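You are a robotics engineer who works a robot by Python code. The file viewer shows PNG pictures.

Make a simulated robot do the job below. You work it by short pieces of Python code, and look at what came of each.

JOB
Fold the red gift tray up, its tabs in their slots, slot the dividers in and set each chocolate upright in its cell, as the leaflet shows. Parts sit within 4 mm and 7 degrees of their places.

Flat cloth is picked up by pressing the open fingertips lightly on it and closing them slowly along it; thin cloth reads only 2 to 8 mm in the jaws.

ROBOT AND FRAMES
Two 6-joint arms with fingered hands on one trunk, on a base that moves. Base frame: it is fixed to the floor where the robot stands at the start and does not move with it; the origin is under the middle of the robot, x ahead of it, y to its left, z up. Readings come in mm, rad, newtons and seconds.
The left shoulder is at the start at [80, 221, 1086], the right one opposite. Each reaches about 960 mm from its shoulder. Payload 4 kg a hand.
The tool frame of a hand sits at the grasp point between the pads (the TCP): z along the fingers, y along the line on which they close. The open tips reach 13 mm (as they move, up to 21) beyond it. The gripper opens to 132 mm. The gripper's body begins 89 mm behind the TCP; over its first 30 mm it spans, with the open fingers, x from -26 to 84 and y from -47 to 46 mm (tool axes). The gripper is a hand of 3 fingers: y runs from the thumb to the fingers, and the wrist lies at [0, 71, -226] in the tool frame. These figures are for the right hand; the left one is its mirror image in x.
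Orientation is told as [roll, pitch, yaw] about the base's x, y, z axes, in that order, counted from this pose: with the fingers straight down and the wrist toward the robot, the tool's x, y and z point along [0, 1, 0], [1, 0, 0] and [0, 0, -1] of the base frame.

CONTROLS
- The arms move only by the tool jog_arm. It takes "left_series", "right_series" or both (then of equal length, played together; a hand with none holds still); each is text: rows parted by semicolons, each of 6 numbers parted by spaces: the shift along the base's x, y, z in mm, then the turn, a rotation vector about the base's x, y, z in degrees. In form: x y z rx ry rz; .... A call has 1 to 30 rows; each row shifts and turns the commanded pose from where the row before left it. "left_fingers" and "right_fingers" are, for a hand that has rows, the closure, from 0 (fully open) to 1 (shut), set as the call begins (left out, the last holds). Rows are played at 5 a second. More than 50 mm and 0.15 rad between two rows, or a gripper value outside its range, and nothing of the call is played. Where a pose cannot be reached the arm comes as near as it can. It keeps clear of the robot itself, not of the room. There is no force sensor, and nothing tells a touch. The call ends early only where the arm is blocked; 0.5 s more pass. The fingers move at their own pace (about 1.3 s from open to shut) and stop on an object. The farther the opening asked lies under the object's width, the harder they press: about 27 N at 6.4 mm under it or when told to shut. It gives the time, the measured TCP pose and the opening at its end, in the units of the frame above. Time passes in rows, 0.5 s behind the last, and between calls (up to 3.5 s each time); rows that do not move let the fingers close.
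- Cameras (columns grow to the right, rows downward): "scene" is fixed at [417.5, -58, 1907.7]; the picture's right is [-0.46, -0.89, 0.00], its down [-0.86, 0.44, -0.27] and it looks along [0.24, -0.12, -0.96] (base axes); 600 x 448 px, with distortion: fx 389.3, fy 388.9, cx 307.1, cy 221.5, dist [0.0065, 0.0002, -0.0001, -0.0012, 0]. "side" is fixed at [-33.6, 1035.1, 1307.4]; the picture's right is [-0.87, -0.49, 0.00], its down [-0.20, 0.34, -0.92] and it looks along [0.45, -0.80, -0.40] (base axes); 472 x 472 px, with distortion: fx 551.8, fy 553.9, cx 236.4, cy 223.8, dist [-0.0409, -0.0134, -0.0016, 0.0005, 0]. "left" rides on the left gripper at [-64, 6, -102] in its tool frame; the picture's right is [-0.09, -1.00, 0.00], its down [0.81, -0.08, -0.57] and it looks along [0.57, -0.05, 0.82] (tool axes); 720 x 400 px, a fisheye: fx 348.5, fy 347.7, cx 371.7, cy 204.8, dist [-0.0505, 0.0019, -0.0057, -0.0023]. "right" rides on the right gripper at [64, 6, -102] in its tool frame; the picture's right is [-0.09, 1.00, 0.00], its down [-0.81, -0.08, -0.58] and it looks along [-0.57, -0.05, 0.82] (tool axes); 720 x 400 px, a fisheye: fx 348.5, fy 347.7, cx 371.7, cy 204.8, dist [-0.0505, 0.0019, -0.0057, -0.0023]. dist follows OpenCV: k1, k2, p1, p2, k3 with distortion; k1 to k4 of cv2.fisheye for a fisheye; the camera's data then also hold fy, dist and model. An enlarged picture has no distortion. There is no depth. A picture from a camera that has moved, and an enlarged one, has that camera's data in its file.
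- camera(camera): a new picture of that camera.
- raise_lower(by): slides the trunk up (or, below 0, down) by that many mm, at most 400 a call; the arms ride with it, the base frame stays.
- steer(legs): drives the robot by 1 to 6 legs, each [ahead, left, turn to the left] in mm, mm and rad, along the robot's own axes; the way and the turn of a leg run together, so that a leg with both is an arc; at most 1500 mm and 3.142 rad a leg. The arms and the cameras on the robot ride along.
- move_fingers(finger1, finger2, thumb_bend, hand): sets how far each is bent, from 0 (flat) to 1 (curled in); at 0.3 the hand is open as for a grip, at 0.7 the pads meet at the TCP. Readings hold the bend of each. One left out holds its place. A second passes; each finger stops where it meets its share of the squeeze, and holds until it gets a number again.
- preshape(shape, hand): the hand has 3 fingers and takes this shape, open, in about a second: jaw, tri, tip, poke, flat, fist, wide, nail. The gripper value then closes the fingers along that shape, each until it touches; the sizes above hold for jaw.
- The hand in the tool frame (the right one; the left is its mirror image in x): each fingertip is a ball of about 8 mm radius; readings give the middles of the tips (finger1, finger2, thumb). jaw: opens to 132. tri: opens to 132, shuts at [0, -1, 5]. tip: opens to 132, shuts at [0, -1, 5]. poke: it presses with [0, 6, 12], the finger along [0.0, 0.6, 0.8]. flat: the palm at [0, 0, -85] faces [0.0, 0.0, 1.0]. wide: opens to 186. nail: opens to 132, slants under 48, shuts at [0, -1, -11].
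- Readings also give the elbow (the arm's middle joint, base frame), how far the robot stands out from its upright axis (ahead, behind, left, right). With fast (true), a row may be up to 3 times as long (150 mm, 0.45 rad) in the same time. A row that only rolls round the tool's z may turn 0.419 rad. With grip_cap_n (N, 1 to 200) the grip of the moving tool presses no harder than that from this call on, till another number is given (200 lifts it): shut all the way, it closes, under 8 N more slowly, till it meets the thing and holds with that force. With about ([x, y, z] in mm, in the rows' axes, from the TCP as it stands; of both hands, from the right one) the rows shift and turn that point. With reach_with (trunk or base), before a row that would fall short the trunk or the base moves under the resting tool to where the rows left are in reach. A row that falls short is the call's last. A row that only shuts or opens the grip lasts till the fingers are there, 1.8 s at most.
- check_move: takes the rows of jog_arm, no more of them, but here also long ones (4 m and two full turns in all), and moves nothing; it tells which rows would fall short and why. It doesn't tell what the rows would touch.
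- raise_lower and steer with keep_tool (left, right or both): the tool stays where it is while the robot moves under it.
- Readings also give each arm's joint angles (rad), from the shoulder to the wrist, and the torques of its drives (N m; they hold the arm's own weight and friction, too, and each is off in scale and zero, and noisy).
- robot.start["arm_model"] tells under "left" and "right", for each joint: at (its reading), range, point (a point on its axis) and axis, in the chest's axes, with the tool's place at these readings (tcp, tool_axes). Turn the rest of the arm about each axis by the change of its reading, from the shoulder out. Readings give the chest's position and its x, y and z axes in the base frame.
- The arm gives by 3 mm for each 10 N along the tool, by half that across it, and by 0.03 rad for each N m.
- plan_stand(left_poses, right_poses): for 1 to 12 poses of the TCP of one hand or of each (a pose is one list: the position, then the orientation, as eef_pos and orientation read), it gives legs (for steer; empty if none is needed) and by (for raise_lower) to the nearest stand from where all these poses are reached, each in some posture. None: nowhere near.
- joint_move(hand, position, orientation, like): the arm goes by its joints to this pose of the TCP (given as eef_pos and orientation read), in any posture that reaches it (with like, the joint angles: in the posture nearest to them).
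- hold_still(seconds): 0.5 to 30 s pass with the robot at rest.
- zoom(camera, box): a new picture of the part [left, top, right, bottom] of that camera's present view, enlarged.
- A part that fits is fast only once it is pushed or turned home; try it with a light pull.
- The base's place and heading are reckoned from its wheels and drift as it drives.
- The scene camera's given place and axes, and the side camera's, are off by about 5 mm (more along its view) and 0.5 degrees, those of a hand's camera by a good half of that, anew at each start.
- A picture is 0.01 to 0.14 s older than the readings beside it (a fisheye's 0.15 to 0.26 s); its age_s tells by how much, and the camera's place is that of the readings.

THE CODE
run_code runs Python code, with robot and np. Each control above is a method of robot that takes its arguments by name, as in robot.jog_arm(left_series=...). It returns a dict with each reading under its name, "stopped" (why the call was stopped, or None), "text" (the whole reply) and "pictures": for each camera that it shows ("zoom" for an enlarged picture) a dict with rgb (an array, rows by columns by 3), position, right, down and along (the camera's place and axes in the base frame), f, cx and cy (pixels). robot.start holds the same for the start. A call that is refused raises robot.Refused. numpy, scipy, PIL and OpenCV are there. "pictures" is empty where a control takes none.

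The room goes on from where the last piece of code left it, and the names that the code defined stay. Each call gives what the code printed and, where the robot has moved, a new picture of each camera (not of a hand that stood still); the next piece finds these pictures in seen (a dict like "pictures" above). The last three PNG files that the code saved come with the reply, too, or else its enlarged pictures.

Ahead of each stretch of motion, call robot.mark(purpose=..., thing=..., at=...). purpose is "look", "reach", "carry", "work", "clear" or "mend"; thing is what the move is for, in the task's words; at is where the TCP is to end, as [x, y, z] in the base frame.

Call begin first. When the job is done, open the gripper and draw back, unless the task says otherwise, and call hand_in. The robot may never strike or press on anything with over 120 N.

Request:
begin()

```text
The code runs in /workdir/runs/start0.
clock: 0.0
left_eef_pos: [573.8, 401.8, 554.7]
left_orientation: [0.186, -0.465, -0.044]
left_grip_width: 131.9
left_shape: jaw
left_bend: [0.3, 0.3, 0.3]
left_fingertips: [[-12.3, 73.7, 4.7], [12.0, 75.1, 5.3], [0.2, -74.6, 4.2]]
left_joint angles: [0.3, 0.264, 0.0, 1.573, -0.236, -2.002, -0.321]
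left_joint torques: [0.25, 18.76, -0.22, 6.99, -0.14, -0.04, -0.01]
left_elbow: [205.5, 261.4, 734.4]
right_eef_pos: [236.4, -243.9, 1149.3]
right_orientation: [0.002, 0.001, 0.0]
right_grip_width: 131.7
right_shape: jaw
right_bend: [0.3, 0.3, 0.3]
right_fingertips: [[12.6, 73.7, 4.6], [-12.3, 74.1, 4.9], [-0.2, -75.4, 4.3]]
right_joint angles: [0.106, 1.417, 0.0, 2.292, 0.072, 1.88, -0.059]
right_joint torques: [0.39, 22.23, 1.28, -4.49, 0.1, -0.27, 0.06]
right_elbow: [452.8, -260.8, 1066.5]
trunk travel left (down, up): [-339.0, 501.0]
robot x, y, heading: [0.2, 3.2, 0.0]
stands out: [654.0, 290.0, 424.0, 315.0]
chest position: [2.9, 0.7, 1086.5]
chest axes: [[1.0, 0.0, -0.0027], [0.0, 1.0, -0.0002], [0.0027, 0.0002, 1.0]]
at 0 s; pictures: scene, right, left, side
```

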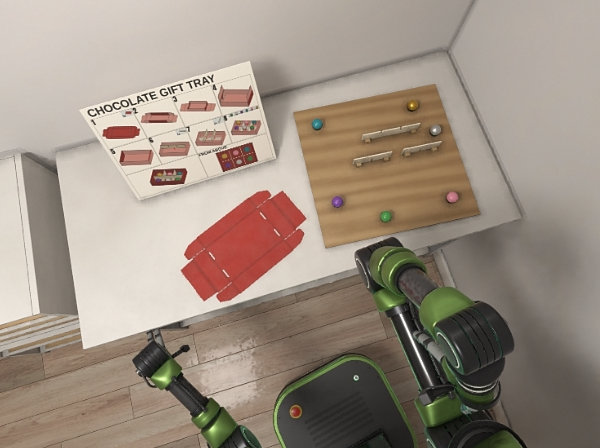

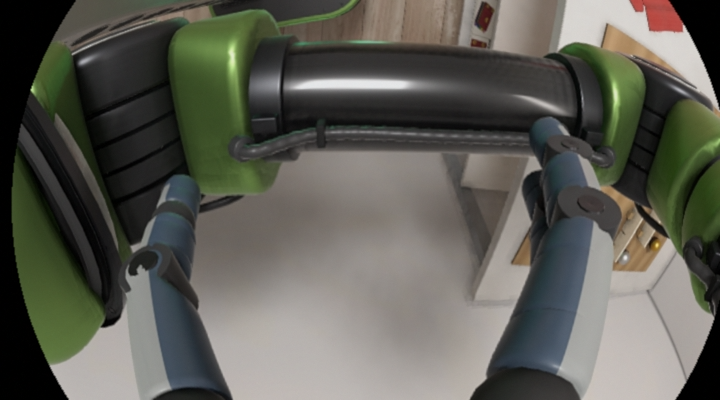

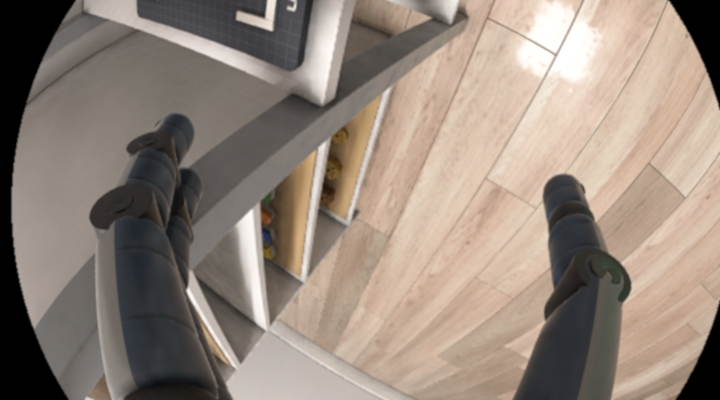

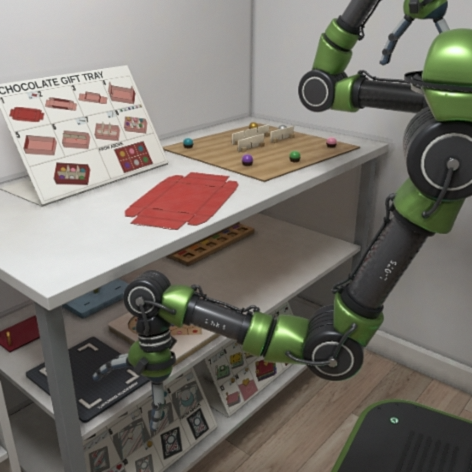

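```python
from PIL import Image
import cv2
def save(p,name): Image.fromarray(p['rgb']).save(name)
def Z(cam,box,name=None):
    r=robot.zoom(camera=cam,box=box); p=r['pictures']['zoom']
    if name: save(p,name)
    return p
z1=Z('scene',[70,55,290,205],'a.png')
z2=Z('side',[0,55,180,215],'b.png')
print(z1['rgb'].shape,z2['rgb'].shape,{k:v for k,v in z1.items() if k!='rgb'})
print(robot.start.keys())
print(robot.start['arm_model'])
```

```text
(447, 600, 3) (472, 472, 3) {'position': array([ 417.5,  -58. , 1907.7]), 'right': array([-0.4589, -0.8885,  0.    ]), 'down': array([-0.8565,  0.4424, -0.2657]), 'along': array([ 0.2361, -0.122 , -0.964 ]), 'f': 1066.6, 'cx': 646.3, 'cy': 473.8, 'age_s': 0.035}
dict_keys(['stopped', 'text', 'clock', 'left_eef_pos', 'left_orientation', 'left_grip_width', 'left_shape', 'left_bend', 'left_fingertips', 'left_joint angles', 'left_joint torques', 'left_elbow', 'right_eef_pos', 'right_orientation', 'right_grip_width', 'right_shape', 'right_bend', 'right_fingertips', 'right_joint angles', 'right_joint torques', 'right_elbow', 'trunk travel left (down, up)', 'robot x, y, heading', 'stands out', 'chest position', 'chest axes', 'pictures', 'arm_model'])
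{'left': {'at': [0.29985, 0.26337, 0.0, 1.57272, -0.23492, -2.00224, -0.32201], 'range': [[-1.8675, 1.8675], [-1.15192, 2.16421], [0.0, 0.0], [0.03491, 2.56563], [-2.86234, 2.86234], [-2.00713, 2.00713], [-3.00197, 3.00197]], 'point': [[76.7, 220.6, 104.0], [77.0, 220.6, 0.4], [105.3, 229.3, -108.2], [206.3, 260.3, -351.4], [316.7, 294.5, -359.0], [531.0, 360.7, -297.5], [515.3, 371.3, -364.9]], 'axis': [[-0.0027, -0.0002, 1.0], [0.2953, -0.9554, 0.0006], [0.0, 0.0, 0.0], [0.2953, -0.9554, 0.0006], [-0.9212, -0.2849, -0.2648], [0.3461, -0.9111, -0.2238], [0.224, -0.1514, 0.9628]], 'slides': [False, False, False, False, False, False, False], 'tcp': [570.5, 400.6, -527.1], 'tool_axes': [[-0.0401, 0.9856, 0.1643], [0.8899, -0.0396, 0.4544], [0.4543, 0.1645, -0.8755]]}, 'right': {'at': [0.10681, 1.41738, 0.0, 2.29109, 0.07191, 1.88024, -0.06004], 'range': [[-1.8675, 1.8675], [-1.15192, 2.16421], [0.0, 0.0], [0.03491, 2.56563], [-2.86234, 2.86234], [-2.00713, 2.00713], [-3.00197, 3.00197]], 'point': [[76.7, -221.1, 103.9], [77.0, -221.0, 0.3], [187.6, -232.9, -16.6], [451.3, -261.1, -18.5], [424.4, -258.3, 94.1], [299.7, -245.0, 290.0], [254.9, -245.0, 236.2]], 'axis': [[0.0027, 0.0002, -1.0], [-0.1065, -0.9943, -0.0005], [0.0, 0.0, 0.0], [-0.1065, -0.9943, -0.0005], [-0.5362, 0.0571, 0.8421], [-0.0462, -0.9982, 0.0382], [-0.6394, 0.0001, -0.7688]], 'slides': [False, False, False, False, False, False, False], 'tcp': [230.0, -245.0, 64.1], 'tool_axes': [[0.0, 1.0, 0.0001], [1.0, 0.0, 0.0044], [0.0044, 0.0001, -1.0]]}}
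at 0 s; pictures: a.png, b.png
```

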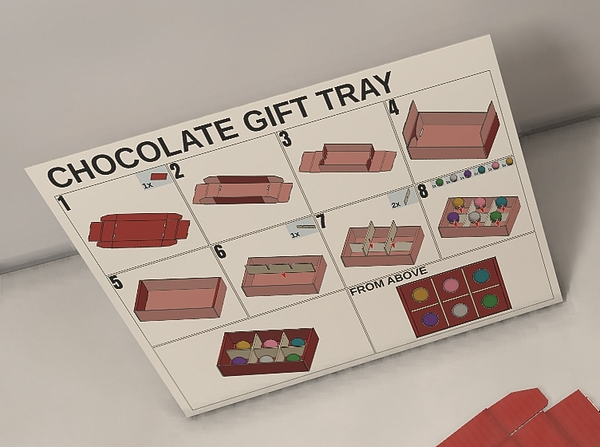

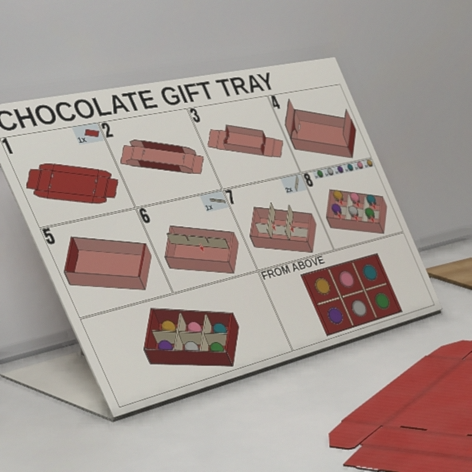

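```python
z=Z('scene',[88,95,188,170],'a.png')
z=Z('scene',[168,72,268,147],'b.png')
z=Z('scene',[168,112,268,187],'c.png')
```

```text
at 0 s; pictures: a.png, b.png, c.png
```

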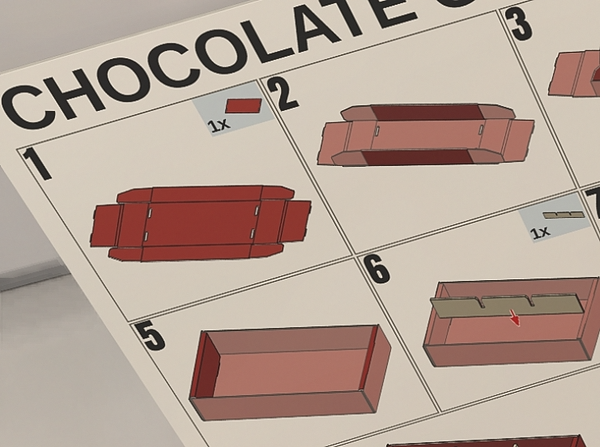

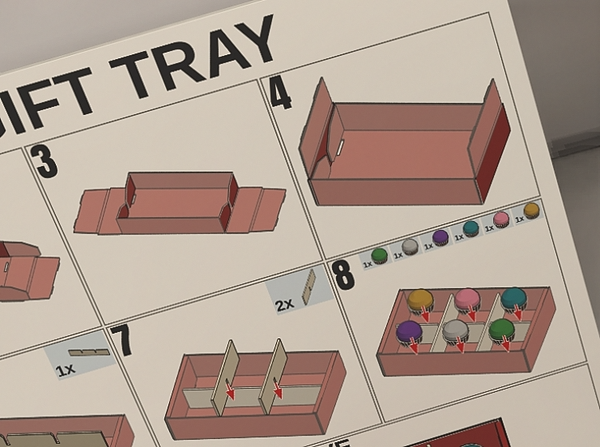

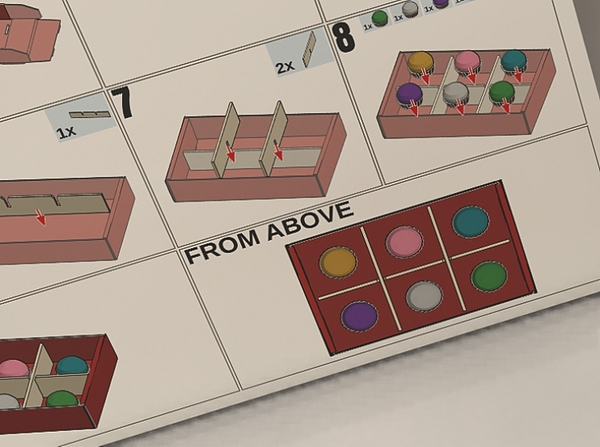

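```python
zb=Z('scene',[165,180,330,310],'a.png')
zc=Z('scene',[285,75,490,255],'b.png')
zd=Z('side',[115,140,250,260],'c.png')
```

```text
at 0 s; pictures: a.png, b.png, c.png
```

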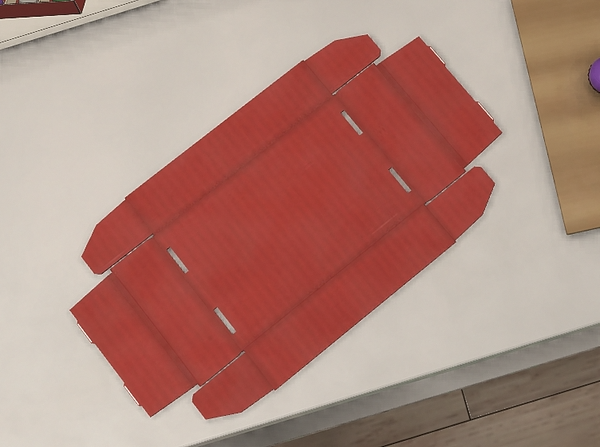

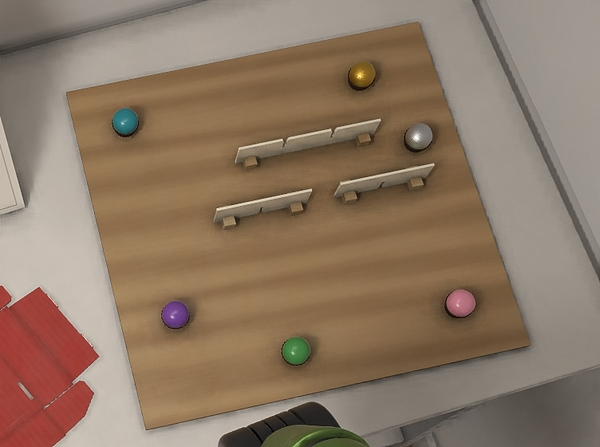

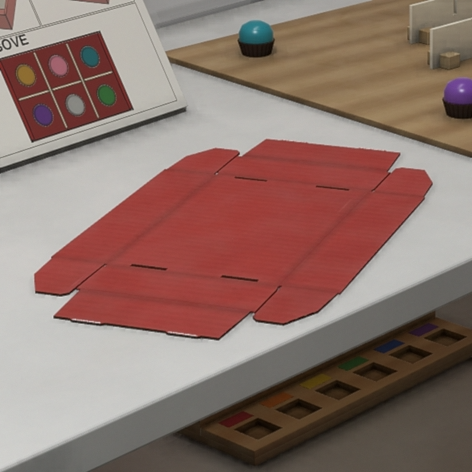

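```python
s1=Z('scene',[172,235,272,310],'a.png')
s2=Z('scene',[222,180,322,255],'b.png')
d1=Z('side',[118,170,198,250],'c.png')
```

```text
at 0 s; pictures: a.png, b.png, c.png
```

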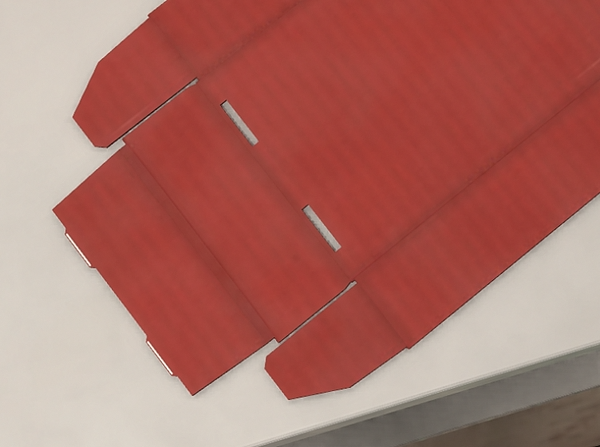

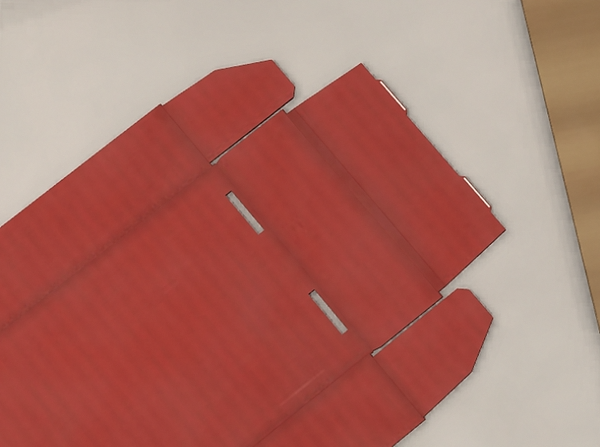

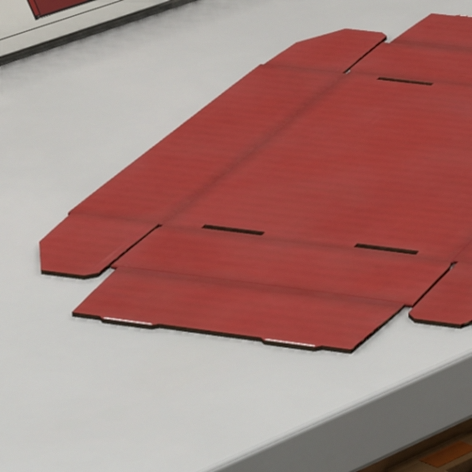

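```python
d2=Z('side',[165,150,245,230],'a.png')
d3=Z('side',[222,100,302,180],'b.png')
s3=Z('scene',[345,95,455,177],'c.png')
```

```text
at 0 s; pictures: a.png, b.png, c.png
```

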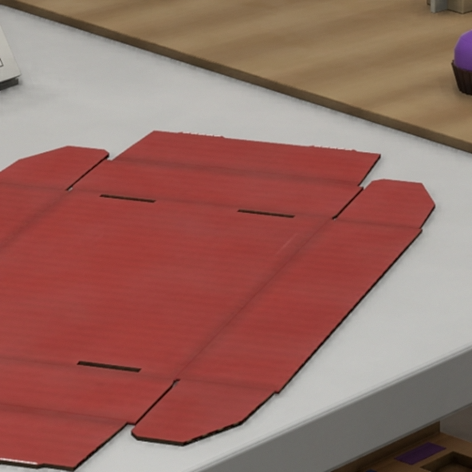

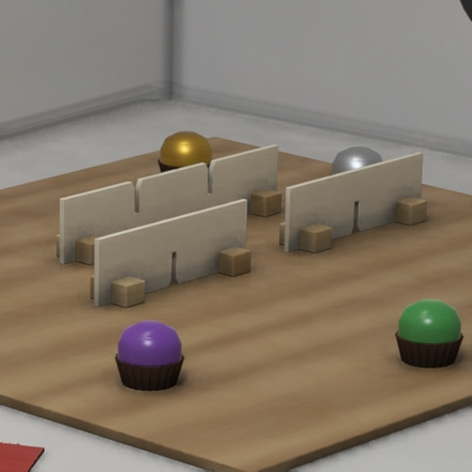

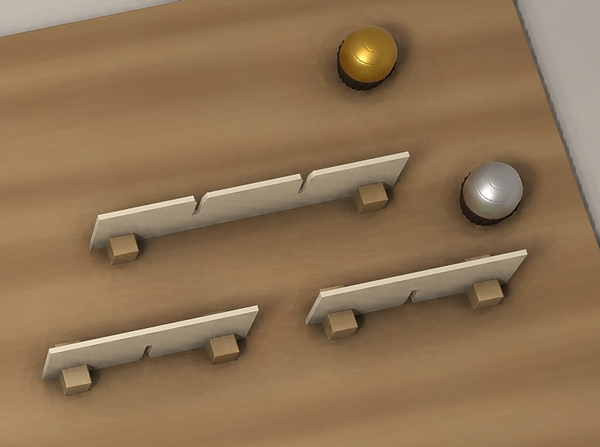

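```python
np.set_printoptions(precision=1,suppress=True,linewidth=160)
def ray(p,u,v):
    x=(u-p['cx'])/p['f']; y=(v-p['cy'])/p.get('fy',p['f'])
    if 'dist' in p and p['dist'] is not None:
        K=np.array([[p['f'],0,p['cx']],[0,p.get('fy',p['f']),p['cy']],[0,0,1.]])
        pts=np.array([[[u,v]]],float)
        if len(p['dist'])==4: q=cv2.fisheye.undistortPoints(pts,K,np.array(p['dist'],float))
        else: q=cv2.undistortPoints(pts,K,np.array(p['dist'],float))
        x,y=q[0,0]
    d=np.array(p['along'])+x*np.array(p['right'])+y*np.array(p['down'])
    return np.array(p['position'],float),d/np.linalg.norm(d)
def tri(*obs):
    A=np.zeros((3,3));b=np.zeros(3);rs=[ray(*o) for o in obs]
    for o,d in rs:
        M=np.eye(3)-np.outer(d,d);A+=M;b+=M@o
    X=np.linalg.solve(A,b)
    return X,[round(float(np.linalg.norm(np.cross(X-o,d))),1) for o,d in rs]
def onz(p,u,v,z):
    o,d=ray(p,u,v); return o+d*(z-o[2])/d[2]
def proj(p,X):
    X=np.atleast_2d(X)-np.array(p['position'])
    c=np.stack([X@np.array(p['right']),X@np.array(p['down']),X@np.array(p['along'])],1)
    K=np.array([[p['f'],0,p['cx']],[0,p.get('fy',p['f']),p['cy']],[0,0,1.]])
    if 'dist' in p and p['dist'] is not None:
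        if len(p['dist'])==4: return cv2.fisheye.projectPoints(c.reshape(-1,1,3),np.zeros(3),np.zeros(3),K,np.array(p['dist'],float))[0].reshape(-1,2)
        return cv2.projectPoints(c,np.zeros(3),np.zeros(3),K,np.array(p['dist'],float))[0].reshape(-1,2)
    return np.stack([p['cx']+K[0,0]*c[:,0]/c[:,2],p['cy']+K[1,1]*c[:,1]/c[:,2]],1)
for n,a,b in [('slotA1',(s1,223,102),(d1,203,226)),('slotA2',(s1,256,143),(d1,264,232)),('slotB1',(s1,306,208),(d1,355,246)),('slotB2',(s1,339,249),(d1,417,252)),
 ('flapLfar',(s1,53,210),(d1,73,313)),('flapLnear',(s1,193,395),(d1,351,349)),
 ('flapRfar',(s2,361,64),(d2,154,131)),('flapRnear',(s2,505,230),(d2,381,154)),
 ('sl',(s2,229,193),(d2,100,196)),('sl',(s2,262,233),(d2,155,201)),('sl',(s2,312,292),(d2,238,211)),('sl',(s2,345,332),(d2,294,216)),
 ('longdiv L top',(s3,98,215),(d3,62,199)),('longdiv R top',(s3,408,153),(d3,277,146)),('longdiv L bot',(s3,91,249),(d3,62,263)),
 ('sh1 L top',(s3,49,350),(d3,97,239)),('sh1 R top',(s3,258,307),(d3,246,200)),('sh1 L bot',(s3,43,378),(d3,98,305)),
 ('sh2 L top',(s3,320,292),(d3,288,188)),('sh2 R top',(s3,526,251),(d3,422,153)),('sh2 L bot',(s3,306,323),(d3,287,251)),
 ('gold',(s3,368,55),(d3,186,153)),('silver',(s3,493,190),(d3,357,169))]:
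    print(n,*tri(a,b))
print({k:v for k,v in robot.start['pictures']['left'].items() if k!='rgb'})
```

```text
slotA1 [729.1  91.5 829.8] [0.9, 0.9]
slotA2 [703.8  85.4 830.2] [0.8, 0.8]
slotB1 [665.5  77.3 829. ] [1.0, 1.0]
slotB2 [640.7  71.2 829.5] [0.7, 0.7]
flapLfar [719.1 182.8 828.4] [1.2, 1.2]
flapLnear [610.7 158.1 828.1] [0.7, 0.7]
flapRfar [ 797.9 -172.2  832.5] [0.7, 0.7]
flapRnear [ 689.4 -196.6  832.2] [0.0, 0.0]
sl [768.4 -85.9 831.3] [0.9, 0.9]
sl [742.8 -91.4 831.8] [0.9, 0.9]
sl [ 705.2 -100.1  831. ] [0.6, 0.6]
sl [ 679.9 -105.5  831.5] [0.3, 0.3]
longdiv L top [ 830.2 -455.7  875.2] [0.2, 0.2]
longdiv R top [ 785.1 -623.9  875.1] [0.5, 0.5]
longdiv L bot [ 828.9 -455.2  839.9] [0.7, 0.7]
sh1 L top [ 773.6 -394.   874.6] [0.2, 0.2]
sh1 R top [ 744.2 -505.   874.6] [0.4, 0.4]
sh1 L bot [ 773.  -394.4  839.5] [0.0, 0.0]
sh2 L top [ 736.1 -538.8  874.9] [0.7, 0.7]
sh2 R top [ 705.9 -649.3  875.1] [0.8, 0.8]
sh2 L bot [ 735.  -538.5  839.8] [0.2, 0.2]
gold [ 854.3 -645.   858.5] [0.4, 0.4]
silver [ 751.3 -662.8  857.5] [0.2, 0.2]
{'position': array([536.7, 321.6, 636.4]), 'right': array([-0.9, -0.1, -0.5]), 'down': array([-0.4,  0.7,  0.6]), 'along': array([ 0.3,  0.7, -0.6]), 'f': 348.5, 'cx': 371.7, 'cy': 204.8, 'fy': 347.7, 'dist': array([-0.1,  0. , -0. , -0. ]), 'model': 'fisheye', 'age_s': 0.208}
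at 0 s; pictures: none, as the robot has not moved
```

```python
def rect(p,C,ex,ey,xr,yr,s=4):
    # image with columns along ex, rows along -ey
    xs=np.arange(xr[0],xr[1],1/s); ys=np.arange(yr[1],yr[0],-1/s)
    XX,YY=np.meshgrid(xs,ys)
    P=C+XX.reshape(-1,1)*ex+YY.reshape(-1,1)*ey
    uv=proj(p,P).astype(np.float32).reshape(len(ys),len(xs),2)
    return cv2.remap(p['rgb'],uv[...,0],uv[...,1],cv2.INTER_CUBIC)
def grid(im,xr,yr,s=4,step=10,lines=False):
    im=im.copy()
    for x in range(int(np.ceil(xr[0]/step))*step,int(xr[1]),step):
        u=int((x-xr[0])*s); cv2.line(im,(u,0),(u,8),(0,0,255),1)
        if x%(2*step)==0: cv2.putText(im,str(x),(u-10,20),0,0.35,(0,0,255),1)
        if lines:
          for y in range(int(np.ceil(yr[0]/step))*step,int(yr[1]),step):
            cv2.circle(im,(u,int((yr[1]-y)*s)),1,(0,255,255),-1)
    for y in range(int(np.ceil(yr[0]/step))*step,int(yr[1]),step):
        v=int((yr[1]-y)*s); cv2.line(im,(0,v),(8,v),(0,0,255),1)
        if y%(2*step)==0: cv2.putText(im,str(y),(10,v+4),0,0.35,(0,0,255),1)
    return im
z0=830.5
pts=[onz(s1,53,210,z0),onz(s1,193,395,z0),onz(s2,361,64,z0),onz(s2,505,230,z0)]
C0=np.mean(pts,0); eu=(pts[2]+pts[3]-pts[0]-pts[1]); eu/=np.linalg.norm(eu); ev=np.cross([0,0,1],eu)
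print(C0,eu*100,ev*100,np.degrees(np.arctan2(ev[1],ev[0])))
im=rect(s1,C0,eu,ev,(-195,-45),(-110,110),4); Image.fromarray(grid(im,(-195,-45),(-110,110),4,10,True)).save('a.png')
im=rect(s2,C0,eu,ev,(45,195),(-110,110),4); Image.fromarray(grid(im,(45,195),(-110,110),4,10,True)).save('b.png')
sc=robot.camera(camera='scene')['pictures']['scene']
im=rect(sc,np.array([0,0,829.]),np.array([0,-1,0.]),np.array([1,0,0.]),(-500,850),(350,1200),0.8); Image.fromarray(grid(im,(-500,850),(350,1200),0.8,50,True)).save('c.png')
```

```text
[703.7  -7.7 830.5] [ 22.1 -97.5   0. ] [97.5 22.1 -0. ] 12.772122302426741
at 0 s; pictures: a.png, b.png, c.png
```

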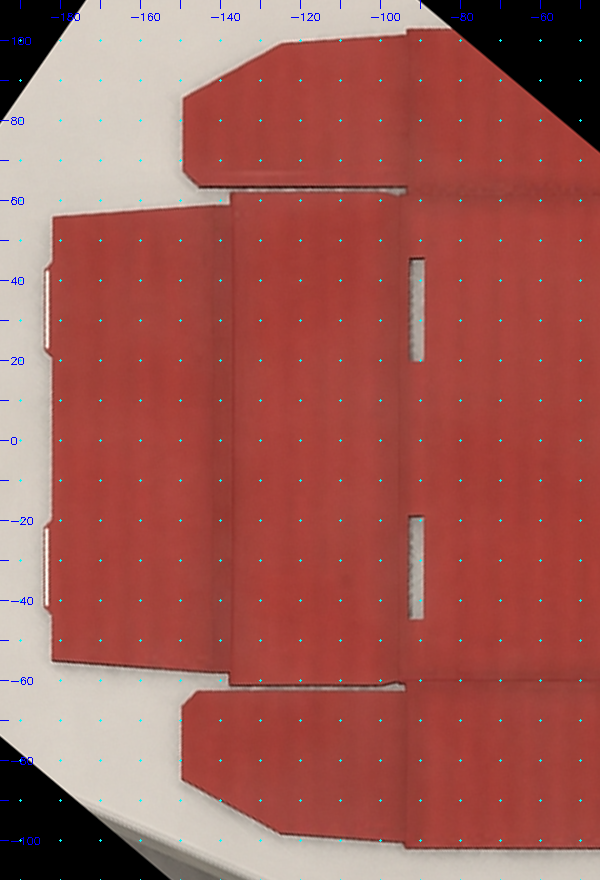

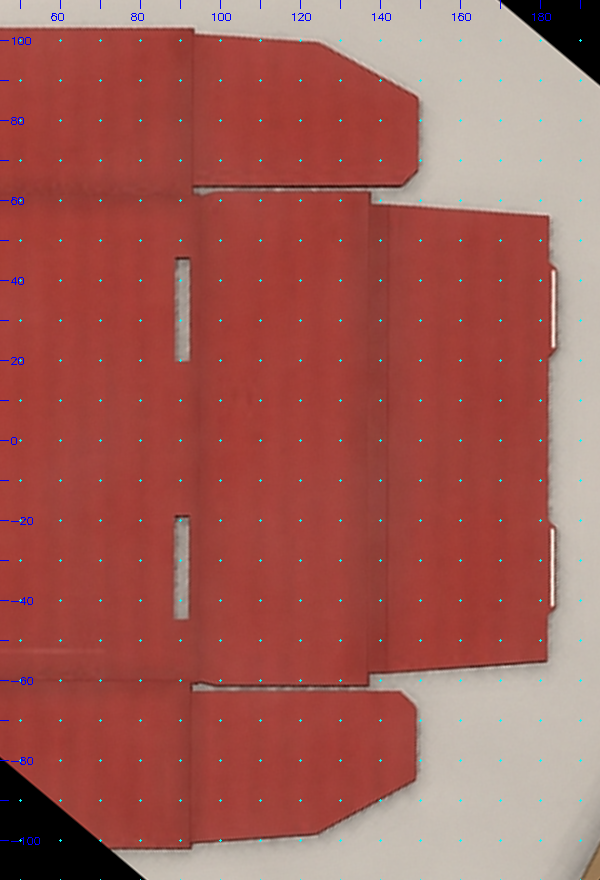

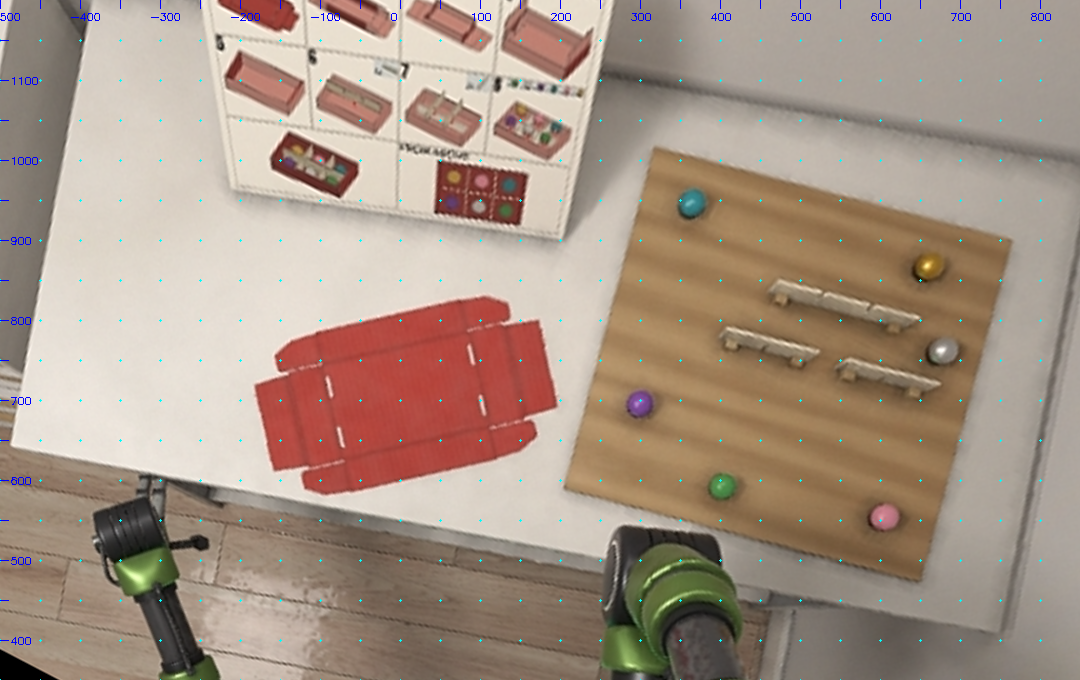

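```python
from scipy.spatial.transform import Rotation as Rot
from scipy.optimize import least_squares
AM=robot.start['arm_model']
R0=np.array([[0,1,0],[1,0,0],[0,0,-1.]]).T
def rpy2R(o): return Rot.from_euler('xyz',o).as_matrix()@R0
def R2rpy(R): return Rot.from_matrix(R@R0.T).as_euler('xyz')
def fk(h,q,full=False):
    m=AM[h]; R=np.eye(3); t=np.zeros(3); pts=[]
    for i in range(7):
        p=np.array(m['point'][i]); a=np.array(m['axis'][i])
        pts.append(R@p+t)
        if np.linalg.norm(a)<.5: continue
        Ri=Rot.from_rotvec(a/np.linalg.norm(a)*(q[i]-m['at'][i])).as_matrix()
        t=t+R@(p-Ri@p); R=R@Ri
    T=R@np.array(m['tcp'])+t; A=R@np.array(m['tool_axes']).T
    return (T,A,pts) if full else (T,A)
st=robot.start
for h in ['left','right']:
    T,A=fk(h,st[h+'_joint angles']); Rc=np.array(st['chest axes']).T
    print(h,Rc@T+st['chest position'],st[h+'_eef_pos'],np.round(R2rpy(Rc@A),3).tolist(),st[h+'_orientation'])
IDX=[0,1,3,4,5,6]
def ik(h,P,R,chest,head=0,seeds=None):
    Rc=Rot.from_euler('z',head).as_matrix(); Pc=Rc.T@(np.array(P)-chest); Rl=Rc.T@R
    rg=np.array(AM[h]['range'])[IDX]; out=[]
    def full(x): q=np.zeros(7); q[IDX]=x; return q
    def res(x):
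        T,A=fk(h,full(x)); return np.r_[T-Pc,200*Rot.from_matrix(A@Rl.T).as_rotvec()]
    if seeds is None: seeds=[[0,.6,1,a,b,c] for a in(-1.5,0,1.5) for b in(-1,1) for c in(-2,0,2)]
    for s in seeds:
        r=least_squares(res,np.clip(s,rg[:,0]+1e-3,rg[:,1]-1e-3),bounds=(rg[:,0],rg[:,1]),max_nfev=60)
        if np.linalg.norm(r.fun)<1 and not any(np.abs(r.x-o).max()<.05 for o in out): out.append(r.x)
    return out
def down(ydir,tilt_y=0,tilt_x=0):
    # tool z down, tool y along ydir; tilt_y: wrist leans toward +y (deg); tilt_x: wrist leans toward +x tool
    y=np.array(ydir,float); y/=np.linalg.norm(y); z=np.array([0,0,-1.]); x=np.cross(y,z)
    R=np.stack([x,y,z],1)
    return R@Rot.from_euler('x',tilt_y,degrees=True).as_matrix()@Rot.from_euler('y',-tilt_x,degrees=True).as_matrix()
def T3(u,v,z,C=None): 
    C=C0 if C is None else C
    return np.array([C[0],C[1],0])+u*eu+v*ev+np.array([0,0,z])
np.set_printoptions(precision=2)
for chest in [np.array([130,-60,1400.]),np.array([130,-60,1500.])]:
  print('chest',chest)
  for n,h,P,R in [('R -v','right',T3(50,-80,840),down(-ev)),('R -v far','right',T3(50,80,840),down(-ev)),('R +u','right',T3(170,0,840),down(eu)),('R +u in','right',T3(90,0,900),down(eu)),
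     ('L -v','left',T3(-50,-80,840),down(-ev)),('L -u','left',T3(-170,0,840),down(-eu)),('L -u in','left',T3(-90,0,900),down(-eu)),('teal','right',[935,-360,860],down([-1,0,0])),('gold','right',[854,-645,860],down([-1,.3,0])),('pink','right',[550,-590,860],down([-1,0,0]))]:
    print(n,ik(h,P,R,chest))
```

```text
left [572.3 401.7 558.3] [573.8, 401.8, 554.7] [0.187, -0.47, -0.044] [0.186, -0.465, -0.044]
right [ 233.  -244.3 1149.8] [236.4, -243.9, 1149.3] [-0.001, -0.002, 0.0] [0.002, 0.001, 0.0]
chest [ 130.  -60. 1400.]
R -v [array([-0.49,  0.07,  1.71, -0.19, -1.11, -2.85])]
R -v far [array([-0.41,  0.53,  1.07, -0.15, -0.91, -2.9 ])]
R +u [array([-0.07,  0.48,  1.14, -2.45,  1.71, -1.65]), array([-0.07,  0.48,  1.14,  0.7 , -1.71,  1.49])]
R +u in [array([-0.22,  0.47,  1.34, -2.43,  1.75, -1.42]), array([-0.22,  0.47,  1.34,  0.71, -1.75,  1.72])]
L -v [array([-0.42, -0.02,  1.82, -0.42, -1.24, -2.47]), array([-0.43, -0.02,  1.82,  2.72,  1.24,  0.67])]
L -u [array([ 0.15,  0.18,  1.58, -2.44,  1.67, -1.39]), array([ 0.15,  0.18,  1.58,  0.7 , -1.67,  1.75])]
L -u in [array([-0.02,  0.24,  1.67,  0.68, -1.68,  1.98]), array([-0.03,  0.24,  1.67, -2.46,  1.68, -1.16])]
teal []
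gold []
pink [array([ 0.85,  0.09,  1.75, -2.63,  1.37, -0.83]), array([ 0.85,  0.09,  1.75,  0.51, -1.37,  2.31])]
chest [ 130.  -60. 1500.]
R -v [array([-0.49,  0.08,  1.41, -0.23, -0.83, -2.78])]
R -v far [array([-0.41,  0.66,  0.52, -0.25, -0.51, -2.77])]
R +u [array([-0.07,  0.58,  0.67, -2.44,  1.42, -1.89]), array([-0.07,  0.58,  0.67,  0.7 , -1.42,  1.25])]
R +u in [array([-0.22,  0.47,  1.03, -2.44,  1.53, -1.62]), array([-0.22,  0.47,  1.03,  0.7 , -1.53,  1.53])]
L -v [array([-0.43, -0.02,  1.52, -0.49, -0.98, -2.33]), array([-0.43, -0.02,  1.52,  2.66,  0.98,  0.81])]
L -u [array([ 0.15,  0.2 ,  1.26, -2.44,  1.44, -1.59]), array([ 0.15,  0.2 ,  1.26,  0.7 , -1.44,  1.56])]
L -u in [array([-0.02,  0.21,  1.42,  0.68, -1.46,  1.8 ]), array([-0.03,  0.21,  1.42, -2.46,  1.46, -1.34])]
teal []
gold []
pink [array([ 0.85,  0.09,  1.46, -2.58,  1.12, -0.99]), array([ 0.85,  0.09,  1.46,  0.57, -1.12,  2.15])]
at 0 s; pictures: none, as the robot has not moved
```

```python
h1=Z('side',[75,300,215,440],'a.png')
h2=Z('left',[90,90,270,190],'b.png')
h3=Z('side',[372,0,472,100],'c.png')
```

```text
at 0 s; pictures: a.png, b.png, c.png
```

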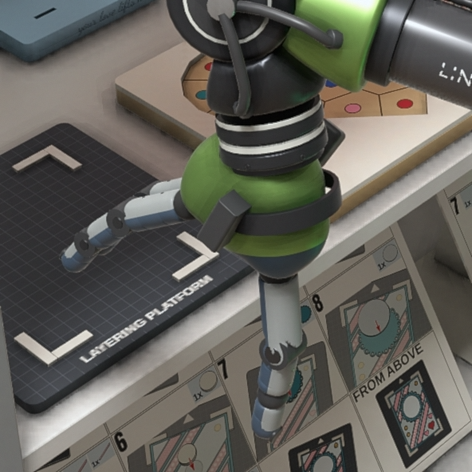

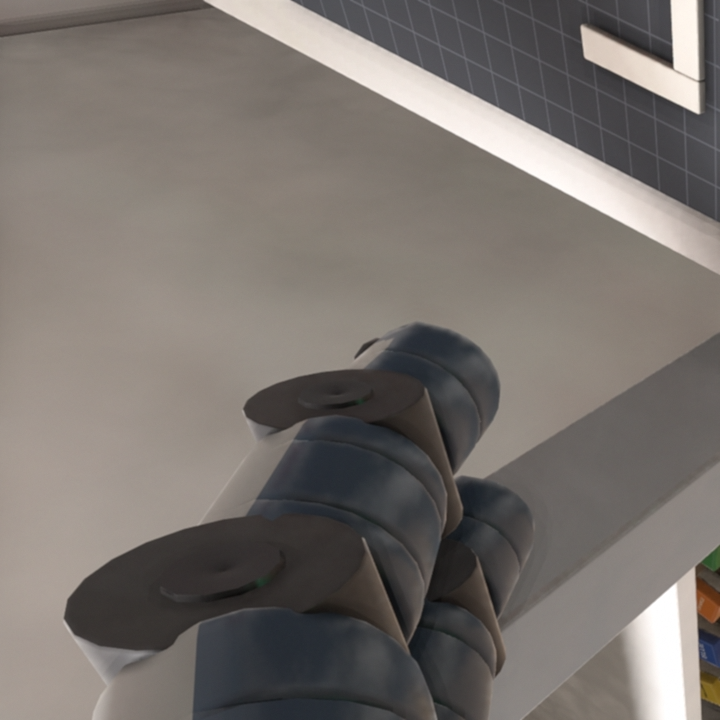

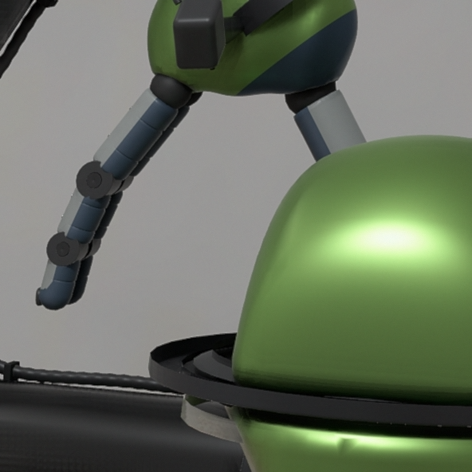

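```python
def show(r,keys=None):
    for h in ['left','right']:
        if h+'_eef_pos' in r:
            print(h,r[h+'_eef_pos'],r[h+'_orientation'],'w',r[h+'_grip_width'],'bend',r[h+'_bend'],'tips',r[h+'_fingertips'],'q',r[h+'_joint angles'])
    print('t',r.get('clock'),'stopped',r['stopped'],'chest',r.get('chest position'),'base',r.get('robot x, y, heading'))
robot.mark(purpose='reach',thing='red gift tray blank',at=[490,402,560])
r=robot.preshape(shape='nail',hand='right'); show(r)
r=robot.preshape(shape='nail',hand='left')
r=robot.jog_arm(left_series='-20 0 0 0 0 0;-25 0 0 0 0 0;-25 0 0 0 0 0;-15 0 0 0 0 0',right_series='0 0 0 0 0 0;0 0 0 0 0 0;0 0 0 0 0 0;0 0 0 0 0 0',left_fingers=0.7,right_fingers=0.7)
print(r['text']); S=r
h3=Z('side',[382,0,462,80],'a.png')
h4=Z('right',[270,100,470,260],'b.png')
h1=Z('side',[130,340,230,440],'c.png')
```

```text
left [573.7, 401.4, 555.1] [0.186, -0.465, -0.044] w 131.9 bend [0.3, 0.3, 0.3] tips [[-12.3, 73.7, 4.7], [12.0, 75.1, 5.3], [0.2, -74.6, 4.2]] q [0.298, 0.264, 0.0, 1.573, -0.236, -2.004, -0.321]
right [236.3, -244.1, 1149.0] [0.002, 0.001, 0.0] w 131.7 bend [0.3, 0.3, 0.3] tips [[12.6, 73.7, 4.6], [-12.3, 74.1, 4.9], [-0.2, -75.4, 4.3]] q [0.108, 1.415, 0.0, 2.292, 0.073, 1.88, -0.059]
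t 0.9 stopped None chest [2.9, 0.7, 1086.5] base [0.2, 3.2, 0.0]
clock: 3.6
left_eef_pos: [542.5, 400.3, 552.9]
left_orientation: [0.189, -0.477, -0.047]
left_grip_width: 42.0
left_shape: nail
left_bend: [0.61, 0.61, 0.48]
left_fingertips: [[-12.2, 29.5, -11.3], [11.7, 29.9, -11.0], [-0.3, -30.1, -12.1]]
left_joint angles: [0.319, 0.175, 0.0, 1.682, -0.239, -2.009, -0.346]
left_joint torques: [0.25, 16.94, -0.38, 7.31, -0.13, -0.03, -0.04]
left_elbow: [177.9, 251.1, 723.8]
left hand out of reach, approached as far as the arm can: row 2 (row 2: joint 5 at its end (1 is at the shoulder); short by 14.0 mm and 0.0 rad)
right_eef_pos: [235.4, -245.1, 1148.8]
right_orientation: [0.002, 0.001, 0.0]
right_grip_width: 40.8
right_shape: nail
right_bend: [0.62, 0.62, 0.48]
right_fingertips: [[12.0, 28.2, -11.5], [-11.8, 28.5, -10.8], [-0.6, -30.7, -11.3]]
right_joint angles: [0.106, 1.419, 0.0, 2.292, 0.072, 1.876, -0.059]
right_joint torques: [0.53, 22.15, 1.18, -4.32, 0.06, -0.36, 0.13]
right_elbow: [456.7, -260.4, 1066.3]
left joints allow a turn about the tool's z of: [2.618, 0.0]
right joints allow a turn about the tool's z of: [1.92, -1.571]
trunk travel left (down, up): [-339.0, 501.0]
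robot x, y, heading: [0.2, 3.2, 0.0]
stands out: [589.0, 290.0, 423.0, 315.0]
chest position: [2.7, 0.7, 1086.5]
chest axes: [[1.0, 0.0, -0.0026], [0.0, 1.0, -0.0002], [0.0026, 0.0002, 1.0]]
at 4 s; pictures: scene, right, left, side, a.png, b.png, c.png
```

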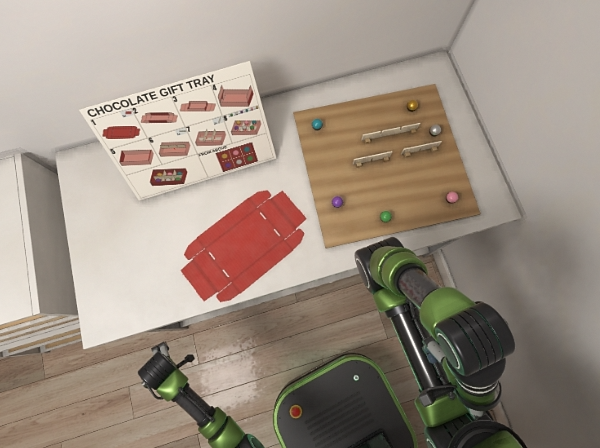

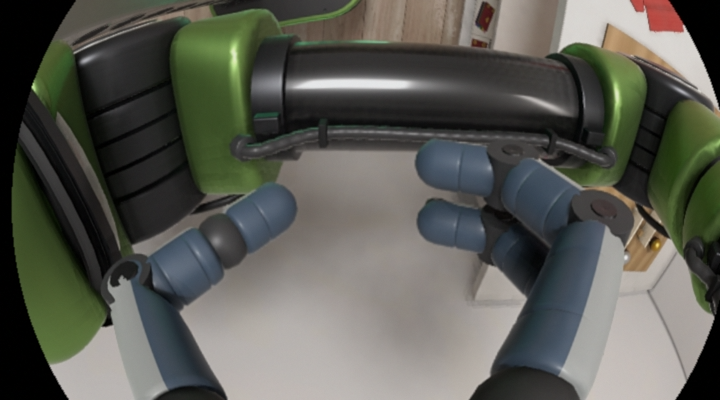

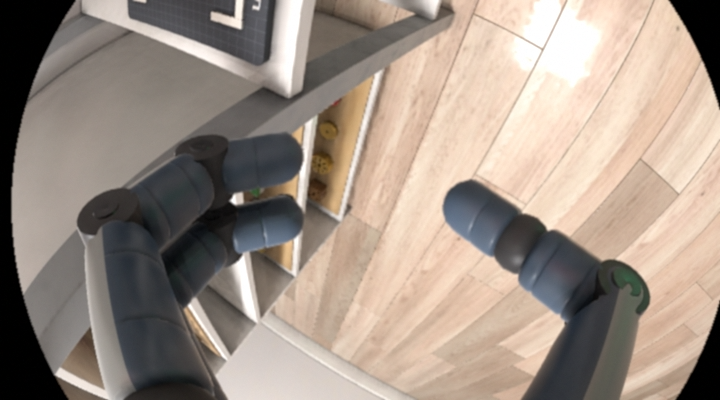

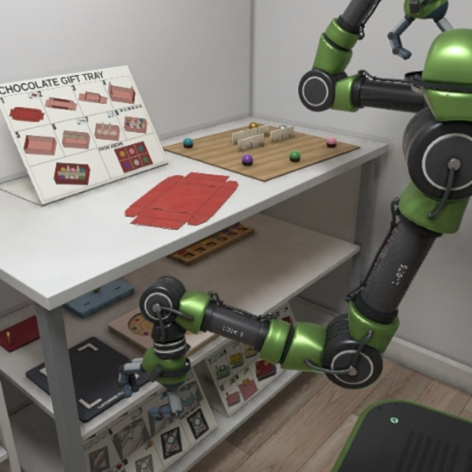

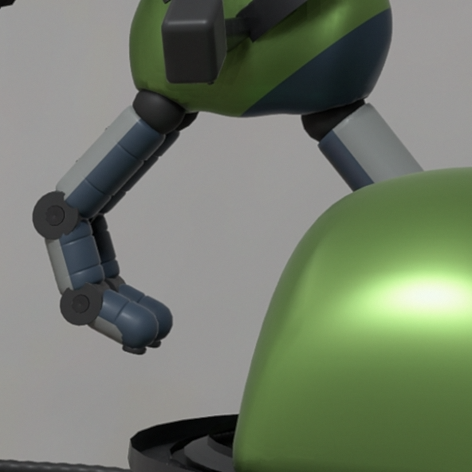

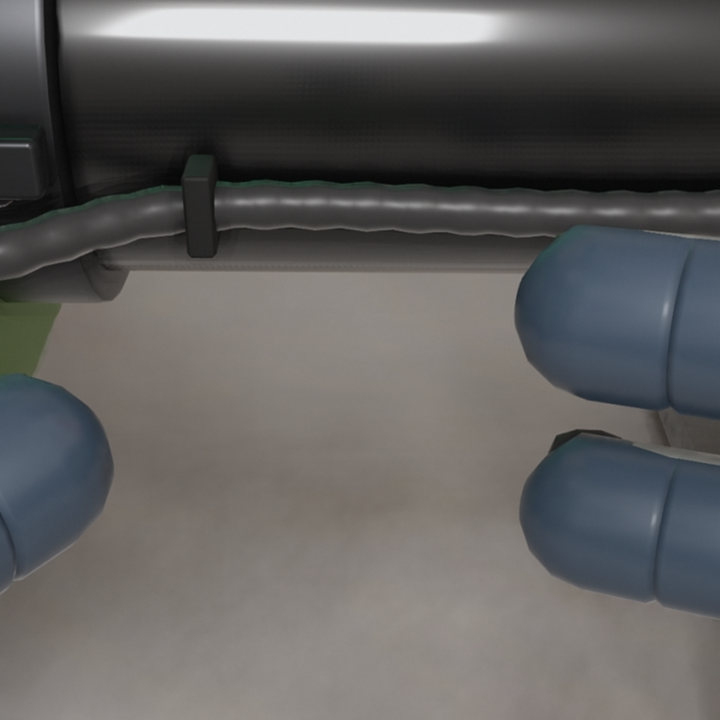

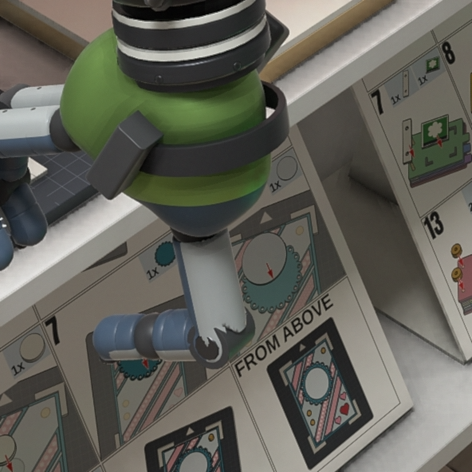

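```python
def pose(r,h): return np.array(r[h+'_eef_pos'],float),rpy2R(r[h+'_orientation'])
P,R=pose(S,'right')
im=rect(h3,P+R@np.array([12,0,0]),-R[:,1],-R[:,2],(-100,40),(-30,120),6)
Image.fromarray(grid(im,(-100,40),(-30,120),6,10,True)).save('a.png')
print(proj(h3,[P+R@np.array(t) for t in S['right_fingertips']]))
e1=Z('side',[20,260,100,340],'b.png'); e2=Z('scene',[60,300,160,375],'c.png')
```

```text
[[131.04 351.52]
 [145.41 346.96]
 [297.35 357.89]]
at 4 s; pictures: a.png, b.png, c.png
```

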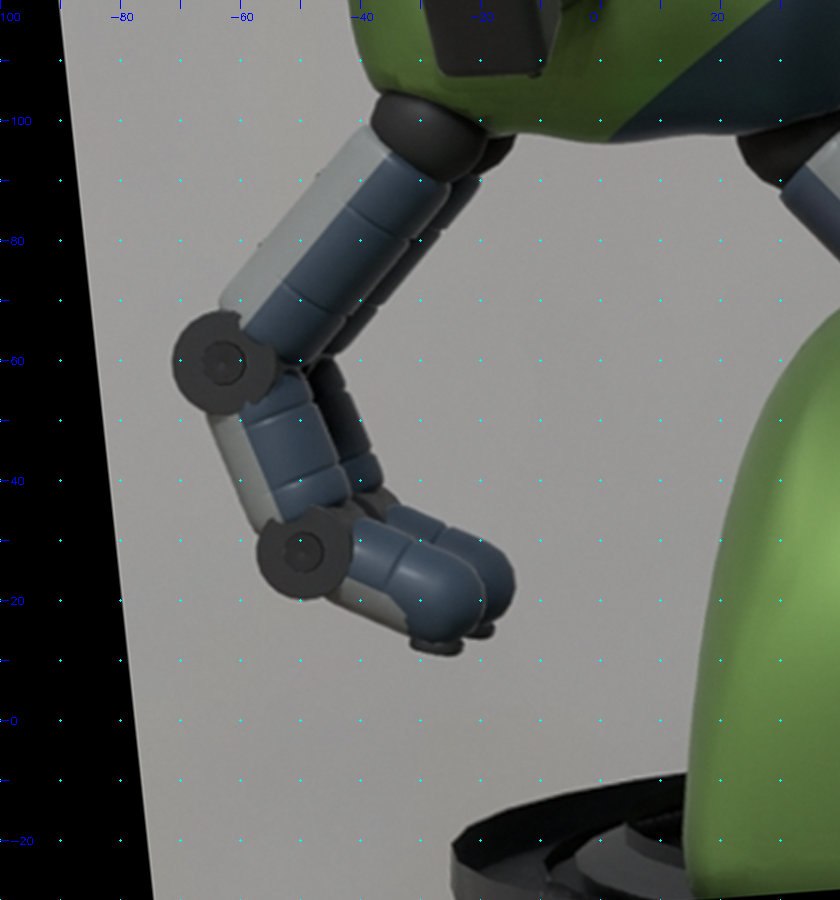

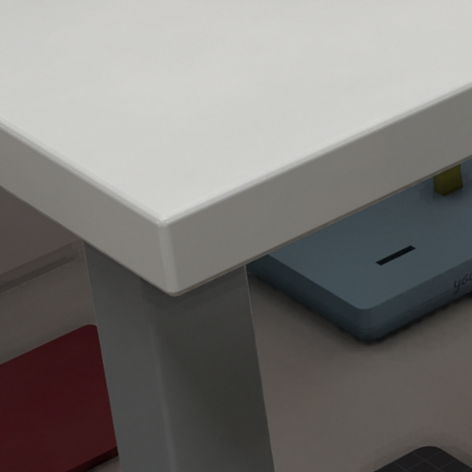

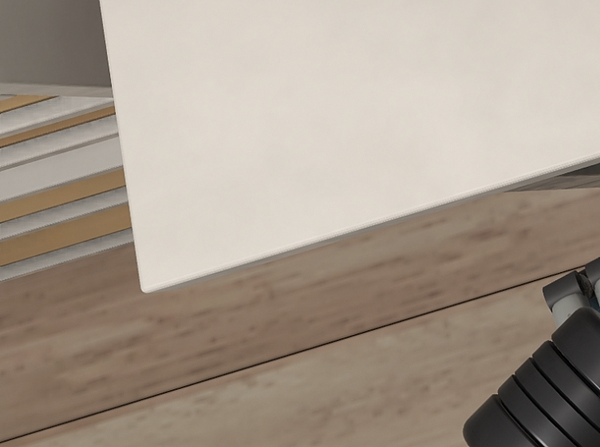

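```python
print('corner',tri((e1,163,221),(e2,146,290)))
for chest in [np.array([173,180,1420.])]:
  for n,h,P,R in [('R hover','right',T3(40,-90,950),down(-ev,5)),('R near','right',T3(40,-80,828),down(-ev,5)),('R near over','right',T3(40,0,850),down(-ev,5)),('R far','right',T3(40,80,828),down(-ev,-5)),
     ('R earsR','right',T3(130,0,850),down(-ev)),('R earsL','right',T3(-130,0,850),down(-ev)),('R +u','right',T3(165,0,828),down(eu,5)),('R +u in','right',T3(40,0,900),down(eu)),
     ('L hold','left',T3(-55,0,828),down(-eu)),('L hover','left',T3(-55,0,950),down(-eu)),('L -u','left',T3(-165,0,828),down(-eu,5)),('L -u in','left',T3(-40,0,900),down(-eu))]:
    sol=ik(h,P,R,chest)
    print(n,sol,[ (fk(h,np.r_[s[:2],0,s[2:]],True)[2][3]+chest).round() for s in sol[:1]])
```

```text
corner (array([645.34, 490.76, 820.9 ]), [2.2, 2.2])
R hover [array([ 0.16, -0.18,  2.23, -2.86,  1.31, -0.35]), array([ 0.16, -0.18,  2.23,  0.27, -1.31,  2.79])] [array([ 220.,  -36., 1045.])]
R near [array([ 0.15, -0.22,  1.9 , -2.83,  0.96, -0.45]), array([ 0.15, -0.22,  1.9 ,  0.32, -0.96,  2.69])] [array([ 206.,  -34., 1046.])]
R near over [array([ 0.07, -0.02,  1.77,  0.24, -1.  ,  2.8 ])] [array([ 282.,  -43., 1045.])]
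R far [array([-0.  ,  0.3 ,  1.34,  0.15, -1.04,  2.89])] [array([ 397.,  -41., 1073.])]
R earsR [array([ 0.26,  0.12,  1.62, -2.81,  1.13, -0.53]), array([ 0.26,  0.12,  1.62,  0.33, -1.13,  2.61])] [array([ 332.,  -62., 1053.])]
R earsL [array([-0.39,  0.01,  1.76, -0.12, -1.08, -2.96])] [array([ 289.,  -26., 1046.])]
R +u [array([ 0.4 ,  0.51,  0.98, -2.48,  1.93, -2.09]), array([ 0.4 ,  0.51,  0.98,  0.66, -1.93,  1.05])] [array([ 449., -125., 1111.])]
R +u in [] []
L hold [array([-0.59,  0.37,  1.23,  0.52, -1.1 ,  2.26]), array([-0.59,  0.37,  1.23, -2.62,  1.1 , -0.88])] [array([ 391.,  306., 1084.])]
L hover [array([-0.59,  0.39,  1.54,  0.47, -1.41,  2.43]), array([-0.59,  0.39,  1.54, -2.68,  1.41, -0.71])] [array([ 400.,  301., 1089.])]
L -u [array([-0.38,  0.12,  1.54,  0.67, -1.23,  2.09]), array([-0.38,  0.12,  1.54, -2.48,  1.23, -1.05])] [array([ 328.,  370., 1053.])]
L -u in [array([-0.61,  0.4 ,  1.38,  0.47, -1.26,  2.38]), array([-0.61,  0.4 ,  1.38, -2.67,  1.26, -0.76])] [array([ 399.,  297., 1090.])]
at 4 s; pictures: none, as the robot has not moved
```

```python
for chest in [np.array([173,165,1480.])]:
  for n,h,P,R in [('R hover','right',T3(40,-90,950),down(-ev,5)),('R near','right',T3(40,-80,822),down(-ev,5)),('R near over','right',T3(40,0,850),down(-ev,5)),('R far','right',T3(40,80,822),down(-ev,-5)),
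     ('R earsR','right',T3(130,0,850),down(-ev)),('R +u','right',T3(165,0,822),down(eu,5)),('R +u in','right',T3(40,0,900),down(eu)),
     ('L hold','left',T3(-55,0,822),down(-eu)),('L hover','left',T3(-55,0,950),down(-eu)),('L -u','left',T3(-165,0,822),down(-eu,5)),('L -u in','left',T3(-40,0,900),down(-eu))]:
    sol=ik(h,P,R,chest)
    print(n,sol)
def q7(s): return np.r_[s[:2],0,s[2:]]
ch=np.array([3,0.7,1480.])
for h,qe in [('right',[0.12,-0.2,1.95,0.27,-1.05,2.76]),('left',[-0.57,0.35,1.35,0.5,-1.2,2.35])]:
    qs=np.array(S[h+'_joint angles']); qe=q7(np.array(qe))
    print(h,[ (fk(h,qs+(qe-qs)*t)[0]+ch).round().tolist() for t in np.linspace(0,1,7)])
```

```text
R hover [array([ 0.11, -0.24,  2.1 ,  0.26, -1.12,  2.79])]
R near [array([ 0.1 , -0.21,  1.7 , -2.81,  0.76, -0.47]), array([ 0.1 , -0.21,  1.7 ,  0.33, -0.76,  2.67])]
R near over [array([ 0.03, -0.02,  1.59,  0.24, -0.82,  2.79])]
R far [array([-0.03,  0.33,  1.1 ,  0.15, -0.83,  2.89])]
R earsR [array([ 0.22,  0.12,  1.46, -2.8 ,  0.96, -0.56]), array([ 0.22,  0.12,  1.46,  0.35, -0.96,  2.58])]
R +u [array([ 0.38,  0.58,  0.66, -2.51,  1.72, -2.23]), array([ 0.38,  0.58,  0.66,  0.63, -1.72,  0.91])]
R +u in [array([ 0.12,  0.27,  1.4 , -2.46,  1.87, -1.78]), array([ 0.12,  0.27,  1.4 ,  0.68, -1.87,  1.36])]
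L hold [array([-0.57,  0.38,  1.01,  0.59, -0.94,  2.11]), array([-0.57,  0.38,  1.01, -2.55,  0.94, -1.03])]
L hover [array([-0.57,  0.34,  1.44,  0.49, -1.28,  2.34]), array([-0.57,  0.34,  1.44, -2.65,  1.28, -0.8 ])]
L -u [array([-0.35,  0.13,  1.34,  0.73, -1.1 ,  1.92]), array([-0.35,  0.13,  1.34, -2.41,  1.1 , -1.22])]
L -u in [array([-0.59,  0.37,  1.25,  0.51, -1.13,  2.28]), array([-0.59,  0.37,  1.25, -2.63,  1.13, -0.86])]
right [[232.0, -244.0, 1544.0], [177.0, -291.0, 1608.0], [260.0, -339.0, 1715.0], [477.0, -372.0, 1706.0], [672.0, -368.0, 1491.0], [675.0, -318.0, 1161.0], [464.0, -237.0, 908.0]]
left [[542.0, 400.0, 950.0], [601.0, 348.0, 954.0], [637.0, 280.0, 955.0], [647.0, 198.0, 949.0], [631.0, 101.0, 936.0], [589.0, -7.0, 924.0], [523.0, -123.0, 923.0]]
at 4 s; pictures: none, as the robot has not moved
```

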